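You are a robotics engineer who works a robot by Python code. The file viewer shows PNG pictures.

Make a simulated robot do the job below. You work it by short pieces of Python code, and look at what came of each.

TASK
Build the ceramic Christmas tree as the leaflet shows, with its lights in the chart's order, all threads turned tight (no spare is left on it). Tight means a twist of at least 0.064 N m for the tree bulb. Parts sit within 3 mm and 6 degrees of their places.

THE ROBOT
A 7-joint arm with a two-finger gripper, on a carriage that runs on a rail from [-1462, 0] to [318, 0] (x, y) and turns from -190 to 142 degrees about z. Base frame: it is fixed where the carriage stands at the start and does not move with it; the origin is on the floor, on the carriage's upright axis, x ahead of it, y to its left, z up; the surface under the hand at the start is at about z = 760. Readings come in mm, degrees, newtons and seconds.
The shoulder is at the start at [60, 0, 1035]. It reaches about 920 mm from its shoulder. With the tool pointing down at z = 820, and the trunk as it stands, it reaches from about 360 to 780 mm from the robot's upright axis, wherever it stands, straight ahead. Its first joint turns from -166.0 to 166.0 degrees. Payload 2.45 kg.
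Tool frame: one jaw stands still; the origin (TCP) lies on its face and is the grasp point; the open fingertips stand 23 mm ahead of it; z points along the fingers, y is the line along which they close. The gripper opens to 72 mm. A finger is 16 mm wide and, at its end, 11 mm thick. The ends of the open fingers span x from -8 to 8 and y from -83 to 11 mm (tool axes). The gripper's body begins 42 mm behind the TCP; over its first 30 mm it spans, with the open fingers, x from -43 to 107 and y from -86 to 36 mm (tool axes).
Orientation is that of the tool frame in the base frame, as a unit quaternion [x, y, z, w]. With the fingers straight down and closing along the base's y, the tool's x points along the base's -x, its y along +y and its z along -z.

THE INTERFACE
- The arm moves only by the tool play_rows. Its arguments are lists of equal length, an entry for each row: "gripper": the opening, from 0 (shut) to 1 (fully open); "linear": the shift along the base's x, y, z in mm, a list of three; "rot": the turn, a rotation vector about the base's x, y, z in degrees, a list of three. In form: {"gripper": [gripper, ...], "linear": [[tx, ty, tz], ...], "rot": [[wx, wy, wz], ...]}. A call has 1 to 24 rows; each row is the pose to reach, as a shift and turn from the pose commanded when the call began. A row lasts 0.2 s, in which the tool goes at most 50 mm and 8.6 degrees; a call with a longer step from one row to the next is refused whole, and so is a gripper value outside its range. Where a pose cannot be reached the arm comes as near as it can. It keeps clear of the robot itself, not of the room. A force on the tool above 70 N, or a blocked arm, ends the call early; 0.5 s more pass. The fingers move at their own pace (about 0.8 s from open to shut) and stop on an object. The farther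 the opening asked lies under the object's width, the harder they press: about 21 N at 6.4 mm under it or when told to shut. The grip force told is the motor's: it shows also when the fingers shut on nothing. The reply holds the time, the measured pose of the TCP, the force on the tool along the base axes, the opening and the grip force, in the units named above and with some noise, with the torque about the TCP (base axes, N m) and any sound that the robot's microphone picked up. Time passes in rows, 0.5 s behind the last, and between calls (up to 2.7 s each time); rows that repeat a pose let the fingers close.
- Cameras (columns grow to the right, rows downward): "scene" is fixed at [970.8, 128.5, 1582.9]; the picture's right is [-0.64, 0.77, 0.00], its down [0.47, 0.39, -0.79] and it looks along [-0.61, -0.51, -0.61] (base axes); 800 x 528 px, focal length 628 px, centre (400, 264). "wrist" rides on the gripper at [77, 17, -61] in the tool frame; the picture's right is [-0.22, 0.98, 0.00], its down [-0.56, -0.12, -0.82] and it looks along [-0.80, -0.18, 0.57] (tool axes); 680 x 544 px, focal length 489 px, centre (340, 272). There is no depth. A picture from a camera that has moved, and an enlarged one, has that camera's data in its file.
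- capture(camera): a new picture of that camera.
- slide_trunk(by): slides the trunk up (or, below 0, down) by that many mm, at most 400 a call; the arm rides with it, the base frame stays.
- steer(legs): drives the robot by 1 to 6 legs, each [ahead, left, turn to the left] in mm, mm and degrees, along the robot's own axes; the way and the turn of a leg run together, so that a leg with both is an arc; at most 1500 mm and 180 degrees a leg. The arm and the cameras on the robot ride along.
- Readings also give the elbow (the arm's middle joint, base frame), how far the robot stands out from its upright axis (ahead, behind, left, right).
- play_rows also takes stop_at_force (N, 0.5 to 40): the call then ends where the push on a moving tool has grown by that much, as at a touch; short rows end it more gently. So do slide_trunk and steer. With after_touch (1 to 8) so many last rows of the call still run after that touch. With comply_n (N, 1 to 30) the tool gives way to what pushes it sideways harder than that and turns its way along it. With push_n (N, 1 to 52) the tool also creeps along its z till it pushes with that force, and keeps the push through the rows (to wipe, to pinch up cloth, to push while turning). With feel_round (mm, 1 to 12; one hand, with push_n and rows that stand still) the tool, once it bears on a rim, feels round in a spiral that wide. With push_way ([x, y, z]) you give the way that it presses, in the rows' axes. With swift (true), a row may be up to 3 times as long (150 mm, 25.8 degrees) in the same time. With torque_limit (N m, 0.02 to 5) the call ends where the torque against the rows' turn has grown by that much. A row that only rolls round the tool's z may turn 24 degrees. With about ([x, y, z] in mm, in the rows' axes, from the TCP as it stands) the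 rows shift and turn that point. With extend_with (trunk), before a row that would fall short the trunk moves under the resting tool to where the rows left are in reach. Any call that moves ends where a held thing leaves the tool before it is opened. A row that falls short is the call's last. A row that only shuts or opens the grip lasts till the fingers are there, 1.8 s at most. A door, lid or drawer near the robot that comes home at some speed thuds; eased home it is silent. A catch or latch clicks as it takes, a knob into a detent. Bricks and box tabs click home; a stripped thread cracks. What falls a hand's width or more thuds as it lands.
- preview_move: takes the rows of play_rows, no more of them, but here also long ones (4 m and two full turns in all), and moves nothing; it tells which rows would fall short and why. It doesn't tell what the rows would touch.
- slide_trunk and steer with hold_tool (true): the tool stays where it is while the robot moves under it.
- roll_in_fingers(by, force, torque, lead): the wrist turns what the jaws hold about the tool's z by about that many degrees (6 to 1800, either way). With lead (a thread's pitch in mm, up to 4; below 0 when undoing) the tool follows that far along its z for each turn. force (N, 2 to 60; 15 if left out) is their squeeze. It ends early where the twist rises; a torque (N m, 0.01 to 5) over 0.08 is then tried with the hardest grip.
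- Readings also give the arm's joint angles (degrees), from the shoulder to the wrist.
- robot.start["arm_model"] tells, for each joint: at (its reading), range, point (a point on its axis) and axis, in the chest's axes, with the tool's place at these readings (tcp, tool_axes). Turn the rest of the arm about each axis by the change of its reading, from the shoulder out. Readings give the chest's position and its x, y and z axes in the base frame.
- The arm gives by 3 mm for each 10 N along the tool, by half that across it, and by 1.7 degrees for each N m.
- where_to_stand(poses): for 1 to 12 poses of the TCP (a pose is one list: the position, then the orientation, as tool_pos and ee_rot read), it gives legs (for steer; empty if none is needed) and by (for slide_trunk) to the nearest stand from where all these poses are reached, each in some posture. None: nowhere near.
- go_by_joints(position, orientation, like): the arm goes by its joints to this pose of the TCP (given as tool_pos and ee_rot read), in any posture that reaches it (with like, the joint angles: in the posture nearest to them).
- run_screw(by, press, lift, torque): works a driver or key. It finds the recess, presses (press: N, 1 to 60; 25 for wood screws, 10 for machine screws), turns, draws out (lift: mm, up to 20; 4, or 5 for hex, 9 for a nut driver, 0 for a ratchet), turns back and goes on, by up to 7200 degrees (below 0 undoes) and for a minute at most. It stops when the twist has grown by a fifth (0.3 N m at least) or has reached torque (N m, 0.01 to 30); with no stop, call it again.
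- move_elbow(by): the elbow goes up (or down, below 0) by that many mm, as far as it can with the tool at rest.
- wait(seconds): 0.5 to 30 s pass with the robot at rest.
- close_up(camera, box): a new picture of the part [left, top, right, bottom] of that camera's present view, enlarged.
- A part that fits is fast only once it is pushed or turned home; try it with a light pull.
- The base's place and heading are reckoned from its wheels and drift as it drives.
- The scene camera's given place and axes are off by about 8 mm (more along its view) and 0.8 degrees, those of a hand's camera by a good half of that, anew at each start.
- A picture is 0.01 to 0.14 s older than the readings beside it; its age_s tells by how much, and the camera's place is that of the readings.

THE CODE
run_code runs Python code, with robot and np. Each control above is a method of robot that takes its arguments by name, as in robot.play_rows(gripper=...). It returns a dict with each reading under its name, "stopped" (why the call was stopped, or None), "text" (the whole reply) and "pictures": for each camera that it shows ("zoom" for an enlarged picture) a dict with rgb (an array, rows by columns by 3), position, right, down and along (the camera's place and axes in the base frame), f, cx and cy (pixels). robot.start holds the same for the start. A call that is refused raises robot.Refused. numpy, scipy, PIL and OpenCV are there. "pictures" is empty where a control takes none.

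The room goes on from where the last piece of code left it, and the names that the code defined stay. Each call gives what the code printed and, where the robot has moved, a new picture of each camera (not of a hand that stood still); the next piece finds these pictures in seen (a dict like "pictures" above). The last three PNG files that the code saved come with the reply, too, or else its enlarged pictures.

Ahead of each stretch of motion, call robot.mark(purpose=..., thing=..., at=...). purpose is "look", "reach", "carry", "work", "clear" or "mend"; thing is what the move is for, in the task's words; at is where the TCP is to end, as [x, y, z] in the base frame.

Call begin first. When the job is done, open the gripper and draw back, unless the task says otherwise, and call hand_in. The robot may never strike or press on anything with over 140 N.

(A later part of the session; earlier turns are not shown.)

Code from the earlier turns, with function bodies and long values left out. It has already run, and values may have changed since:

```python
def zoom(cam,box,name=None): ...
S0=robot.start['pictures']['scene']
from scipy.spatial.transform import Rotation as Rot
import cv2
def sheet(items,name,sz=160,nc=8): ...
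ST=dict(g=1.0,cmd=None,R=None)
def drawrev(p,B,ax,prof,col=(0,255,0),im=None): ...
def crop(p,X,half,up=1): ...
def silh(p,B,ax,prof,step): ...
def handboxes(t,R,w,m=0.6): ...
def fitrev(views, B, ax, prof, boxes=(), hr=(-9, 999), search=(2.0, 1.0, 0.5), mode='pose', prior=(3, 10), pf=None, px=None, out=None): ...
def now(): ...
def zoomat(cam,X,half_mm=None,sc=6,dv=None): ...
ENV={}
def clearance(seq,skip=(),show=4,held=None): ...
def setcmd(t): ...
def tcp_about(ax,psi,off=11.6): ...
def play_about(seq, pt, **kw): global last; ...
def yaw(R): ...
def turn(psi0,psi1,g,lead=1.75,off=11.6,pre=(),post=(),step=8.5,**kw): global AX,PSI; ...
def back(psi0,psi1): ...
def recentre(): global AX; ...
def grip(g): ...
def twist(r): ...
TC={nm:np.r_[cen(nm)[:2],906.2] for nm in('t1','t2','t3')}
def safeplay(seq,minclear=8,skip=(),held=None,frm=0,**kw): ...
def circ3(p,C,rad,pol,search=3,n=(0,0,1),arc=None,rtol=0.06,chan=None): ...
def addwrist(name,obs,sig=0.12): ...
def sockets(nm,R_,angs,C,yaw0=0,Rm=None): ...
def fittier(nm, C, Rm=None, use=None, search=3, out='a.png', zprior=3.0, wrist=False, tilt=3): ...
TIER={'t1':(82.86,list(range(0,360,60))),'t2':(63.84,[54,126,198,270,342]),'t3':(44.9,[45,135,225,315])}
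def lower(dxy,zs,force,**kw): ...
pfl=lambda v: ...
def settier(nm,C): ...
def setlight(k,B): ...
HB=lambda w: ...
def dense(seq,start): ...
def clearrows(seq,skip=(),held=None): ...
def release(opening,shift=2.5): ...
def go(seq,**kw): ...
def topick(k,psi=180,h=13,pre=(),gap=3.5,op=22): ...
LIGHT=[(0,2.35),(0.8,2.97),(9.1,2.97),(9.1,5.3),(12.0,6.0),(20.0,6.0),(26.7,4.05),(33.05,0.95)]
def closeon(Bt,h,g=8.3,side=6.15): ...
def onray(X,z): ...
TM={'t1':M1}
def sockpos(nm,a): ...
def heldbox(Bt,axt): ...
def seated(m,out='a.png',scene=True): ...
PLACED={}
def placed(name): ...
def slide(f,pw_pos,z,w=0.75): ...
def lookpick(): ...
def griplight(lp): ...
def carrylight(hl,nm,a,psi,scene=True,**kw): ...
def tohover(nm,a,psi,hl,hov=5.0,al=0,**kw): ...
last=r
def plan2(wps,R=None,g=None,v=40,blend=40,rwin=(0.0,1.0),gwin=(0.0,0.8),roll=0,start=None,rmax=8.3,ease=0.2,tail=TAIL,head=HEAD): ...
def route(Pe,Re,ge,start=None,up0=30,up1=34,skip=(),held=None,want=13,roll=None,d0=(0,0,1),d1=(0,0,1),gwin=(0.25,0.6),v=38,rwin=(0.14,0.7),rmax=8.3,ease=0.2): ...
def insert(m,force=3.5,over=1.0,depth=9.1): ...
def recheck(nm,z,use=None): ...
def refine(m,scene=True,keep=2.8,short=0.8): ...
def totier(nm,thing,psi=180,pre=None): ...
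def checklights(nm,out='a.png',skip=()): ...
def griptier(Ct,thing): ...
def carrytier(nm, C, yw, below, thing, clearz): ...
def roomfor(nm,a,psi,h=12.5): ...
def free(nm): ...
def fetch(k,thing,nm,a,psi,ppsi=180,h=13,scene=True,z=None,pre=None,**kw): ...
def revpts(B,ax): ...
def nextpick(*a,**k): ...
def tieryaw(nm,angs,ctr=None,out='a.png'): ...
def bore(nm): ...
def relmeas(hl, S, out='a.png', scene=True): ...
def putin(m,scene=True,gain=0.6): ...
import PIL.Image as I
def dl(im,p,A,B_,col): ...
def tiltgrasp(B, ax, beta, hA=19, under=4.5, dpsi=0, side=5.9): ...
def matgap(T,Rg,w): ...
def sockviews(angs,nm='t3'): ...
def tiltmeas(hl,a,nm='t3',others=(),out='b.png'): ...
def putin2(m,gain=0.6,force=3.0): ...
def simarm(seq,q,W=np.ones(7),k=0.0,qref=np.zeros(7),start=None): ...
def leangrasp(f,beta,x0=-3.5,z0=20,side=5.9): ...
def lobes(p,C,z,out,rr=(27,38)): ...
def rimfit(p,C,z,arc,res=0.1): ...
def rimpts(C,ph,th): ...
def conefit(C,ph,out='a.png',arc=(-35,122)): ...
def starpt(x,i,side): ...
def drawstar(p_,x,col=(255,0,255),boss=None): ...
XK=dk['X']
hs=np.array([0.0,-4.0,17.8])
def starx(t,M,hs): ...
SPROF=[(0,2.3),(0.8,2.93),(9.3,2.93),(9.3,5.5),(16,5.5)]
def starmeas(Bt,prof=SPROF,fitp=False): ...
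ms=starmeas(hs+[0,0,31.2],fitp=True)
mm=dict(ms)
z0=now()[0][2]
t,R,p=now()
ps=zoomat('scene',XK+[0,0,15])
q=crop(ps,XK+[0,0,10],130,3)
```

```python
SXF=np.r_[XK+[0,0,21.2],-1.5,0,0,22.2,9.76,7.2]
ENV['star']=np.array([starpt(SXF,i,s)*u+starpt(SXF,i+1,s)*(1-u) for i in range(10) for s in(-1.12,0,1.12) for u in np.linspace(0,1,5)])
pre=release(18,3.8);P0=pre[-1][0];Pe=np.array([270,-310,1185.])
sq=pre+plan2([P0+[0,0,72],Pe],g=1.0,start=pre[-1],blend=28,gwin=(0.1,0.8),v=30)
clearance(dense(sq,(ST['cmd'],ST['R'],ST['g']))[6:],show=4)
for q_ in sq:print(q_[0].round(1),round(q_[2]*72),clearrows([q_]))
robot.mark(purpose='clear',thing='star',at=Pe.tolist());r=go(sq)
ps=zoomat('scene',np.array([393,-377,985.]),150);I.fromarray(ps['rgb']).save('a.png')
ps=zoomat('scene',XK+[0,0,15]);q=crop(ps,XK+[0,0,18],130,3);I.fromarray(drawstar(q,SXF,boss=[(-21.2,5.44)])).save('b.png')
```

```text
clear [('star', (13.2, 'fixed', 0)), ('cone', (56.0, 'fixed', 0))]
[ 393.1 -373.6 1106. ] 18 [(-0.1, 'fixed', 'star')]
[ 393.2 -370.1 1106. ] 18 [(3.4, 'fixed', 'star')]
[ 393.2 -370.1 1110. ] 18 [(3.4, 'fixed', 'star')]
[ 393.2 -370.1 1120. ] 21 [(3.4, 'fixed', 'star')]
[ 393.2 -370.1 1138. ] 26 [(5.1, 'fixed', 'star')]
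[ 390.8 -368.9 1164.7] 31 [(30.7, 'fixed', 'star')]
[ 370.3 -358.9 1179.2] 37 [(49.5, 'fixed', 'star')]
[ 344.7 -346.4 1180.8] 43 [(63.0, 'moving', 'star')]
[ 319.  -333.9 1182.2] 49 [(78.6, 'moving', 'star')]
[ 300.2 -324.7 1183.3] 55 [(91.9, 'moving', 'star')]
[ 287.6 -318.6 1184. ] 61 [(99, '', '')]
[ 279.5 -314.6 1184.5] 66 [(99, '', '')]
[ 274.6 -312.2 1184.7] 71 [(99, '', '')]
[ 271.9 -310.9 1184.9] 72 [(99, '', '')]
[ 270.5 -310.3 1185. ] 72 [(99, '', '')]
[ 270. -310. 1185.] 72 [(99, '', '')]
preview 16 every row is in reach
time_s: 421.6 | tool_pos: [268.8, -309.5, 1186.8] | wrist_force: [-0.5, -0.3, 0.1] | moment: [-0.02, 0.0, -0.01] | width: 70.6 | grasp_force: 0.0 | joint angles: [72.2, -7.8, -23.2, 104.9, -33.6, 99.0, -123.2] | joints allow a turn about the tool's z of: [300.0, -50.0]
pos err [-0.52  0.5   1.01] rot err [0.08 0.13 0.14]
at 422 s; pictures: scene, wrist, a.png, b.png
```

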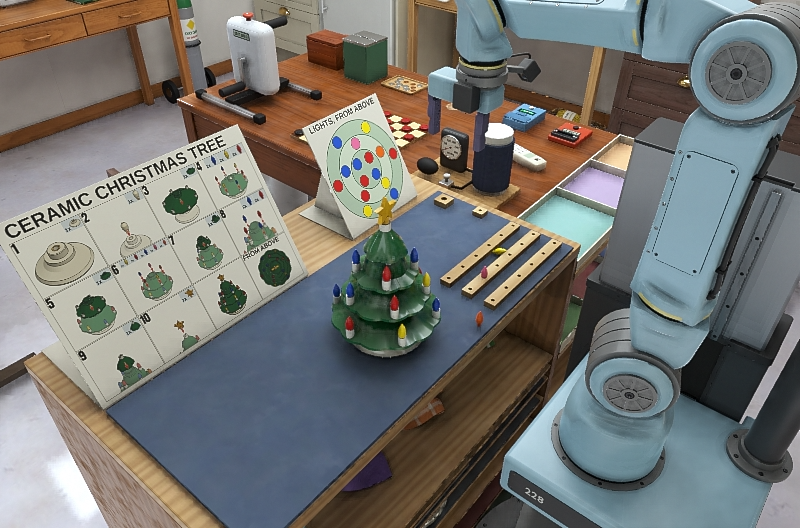

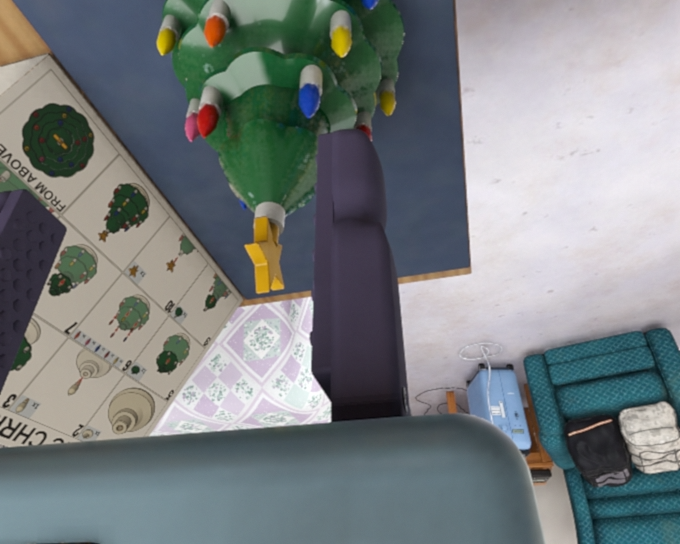

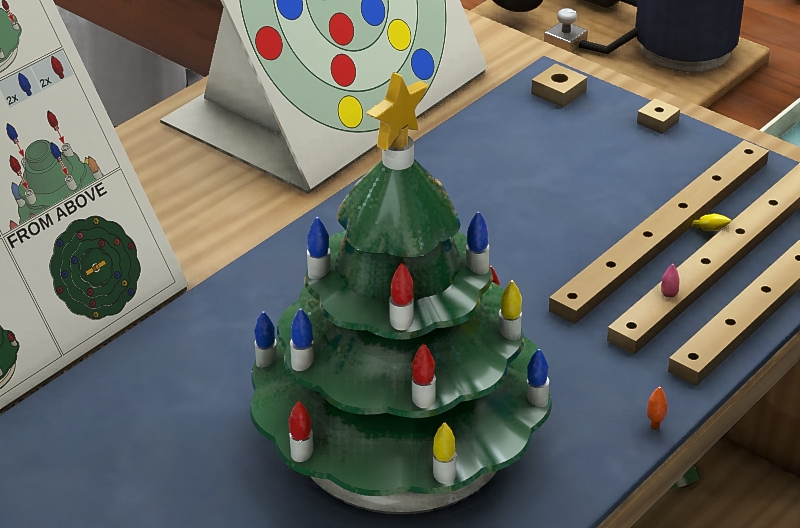

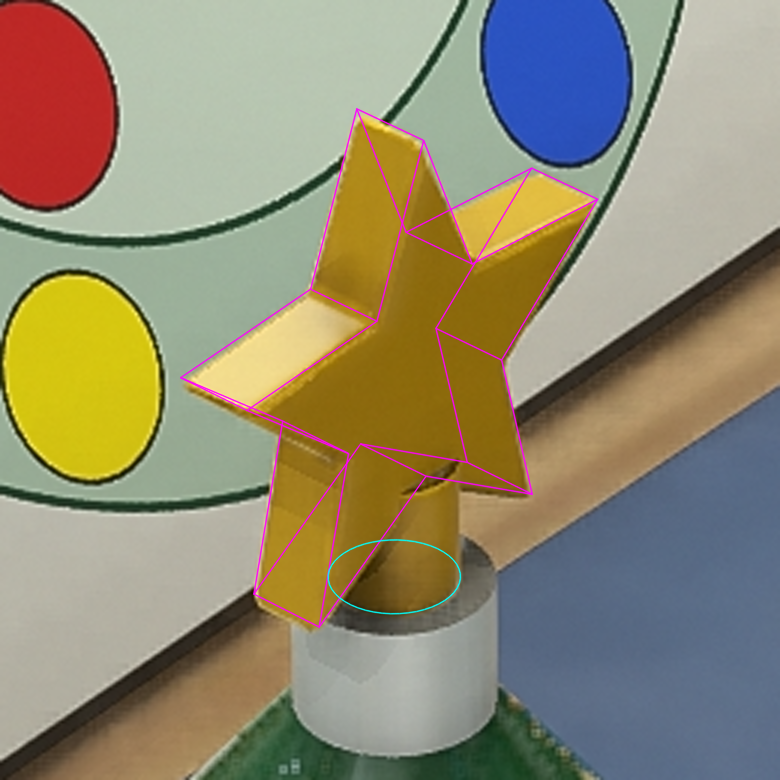

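```python
y3=tieryaw('t3',[45,135,315],ctr=TC['t3'],out=None);y2=tieryaw('t2',[54,126,342],out=None);y1=tieryaw('t1',[0,60,120,300],out=None)
TC['t3']=np.r_[y3[:2],1029.9];TM['t3']=Rot.from_rotvec([0,0,y3[2]]).as_matrix()
print(PLACED)
items=[]
sc_vis={'t1':[0,60,120,300],'t2':[54,126,342],'t3':[45,135,315]}
for nm in('t1','t2','t3'):
    for a in TIER[nm][1]:
        S=sockpos(nm,a);cam='scene' if a in sc_vis[nm] else 'wrist'
        if (nm,a)==('t1',180):cam='scene'
        pz=zoomat(cam,S+[0,0,8]);k=pz['f']/((S-pz['position'])@pz['along']);h=int(22*k);q_=crop(pz,S+[0,0,8],h,120/h);im=q_['rgb']
        cv2.polylines(im,[((silh(q_,S-[0,0,9.1],np.array([0,0,1.]),LIGHT,300)[0]-.5)*16).astype(np.int32)],True,(0,255,255),1,cv2.LINE_AA,4)
        im=cv2.resize(im,(240,240));im=im[::-1,::-1].copy() if cam=='wrist' else im;cv2.putText(im,f'{nm} {a}',(4,16),0,0.55,(255,255,255),2);items.append(im)
I.fromarray(np.vstack([np.hstack(items[i:i+5]) for i in(0,5,10)])).save('a.png')
I.fromarray(zoom('scene',[285,95,435,235])['rgb']).save('b.png')
cur_=robot.capture(camera='scene')['pictures']['scene']['rgb'];I.fromarray(np.vstack([S0['rgb'],cur_])).save('c.png')
```

```text
t3 centre [ 392.56 -378.36] yaw -2.42 +- 0.15 res [ 0.   -0.02  0.2 ]
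t2 centre [ 393.18 -376.99] yaw -1.74 +- 0.15 res [-0.02 -0.03  0.06]
t1 centre [ 393.44 -377.17] yaw -1.94 +- 0.07 res [-0.01  0.01 -0.    0.  ]
{('t1', 300): 'blue', ('t1', 120): 'blue', ('t1', 240): 'yellow light', ('t1', 60): 'yellow light', ('t1', 0): 'red light', ('t1', 180): 'red light', ('t2', 342): 'blue light', ('t2', 270): 'pink light', ('t2', 54): 'red light', ('t2', 126): 'yellow light', ('t2', 198): 'orange light', ('t3', 225): 'red light', ('t3', 45): 'red light', ('t3', 315): 'blue light', ('t3', 135): 'blue light'}
at 422 s; pictures: a.png, b.png, c.png
```

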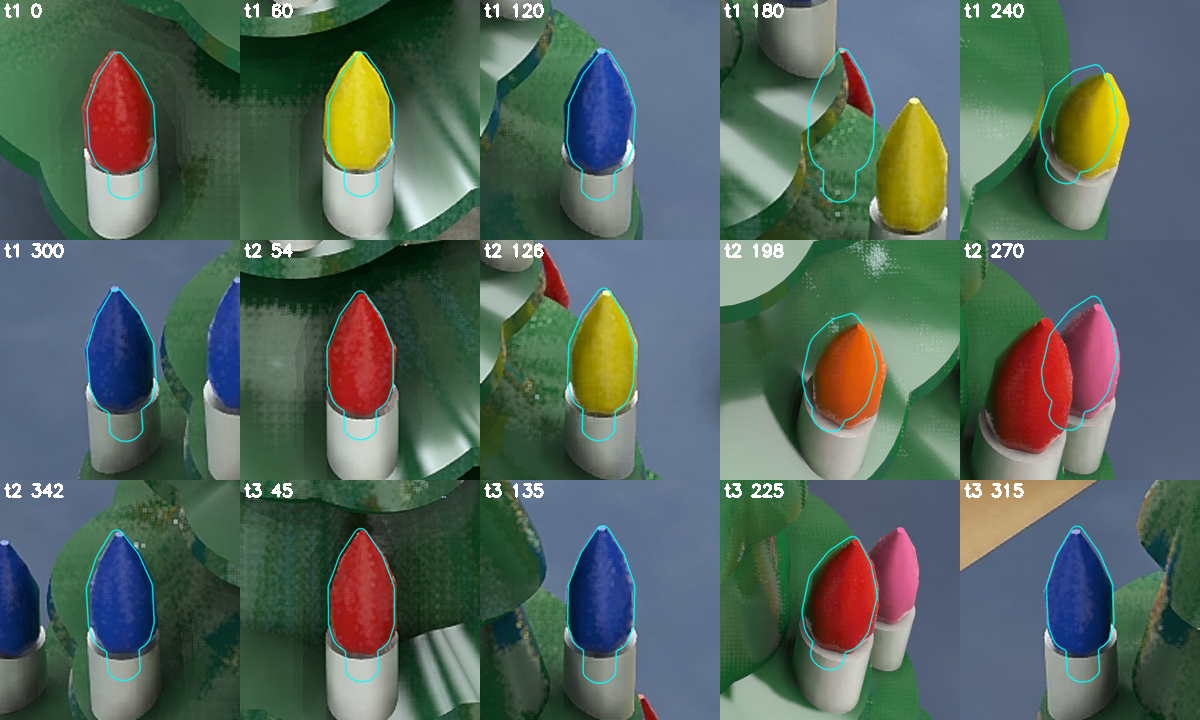

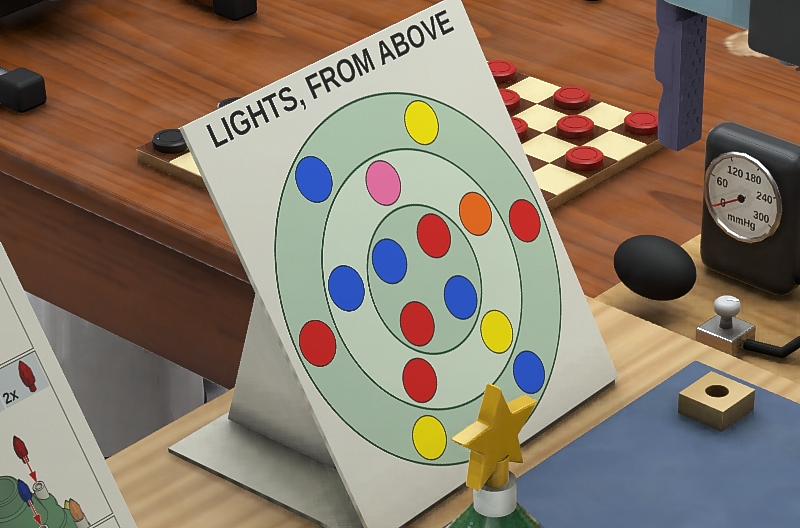

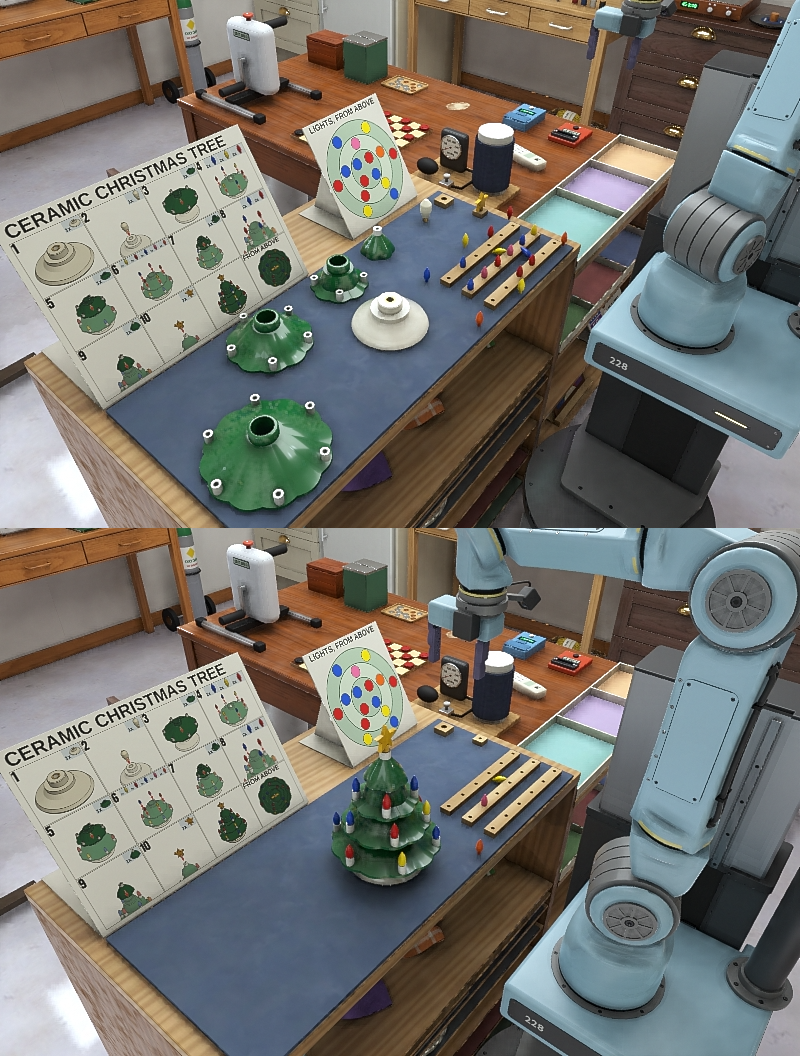

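Request:
hand_in()

```text
Handed in.
```

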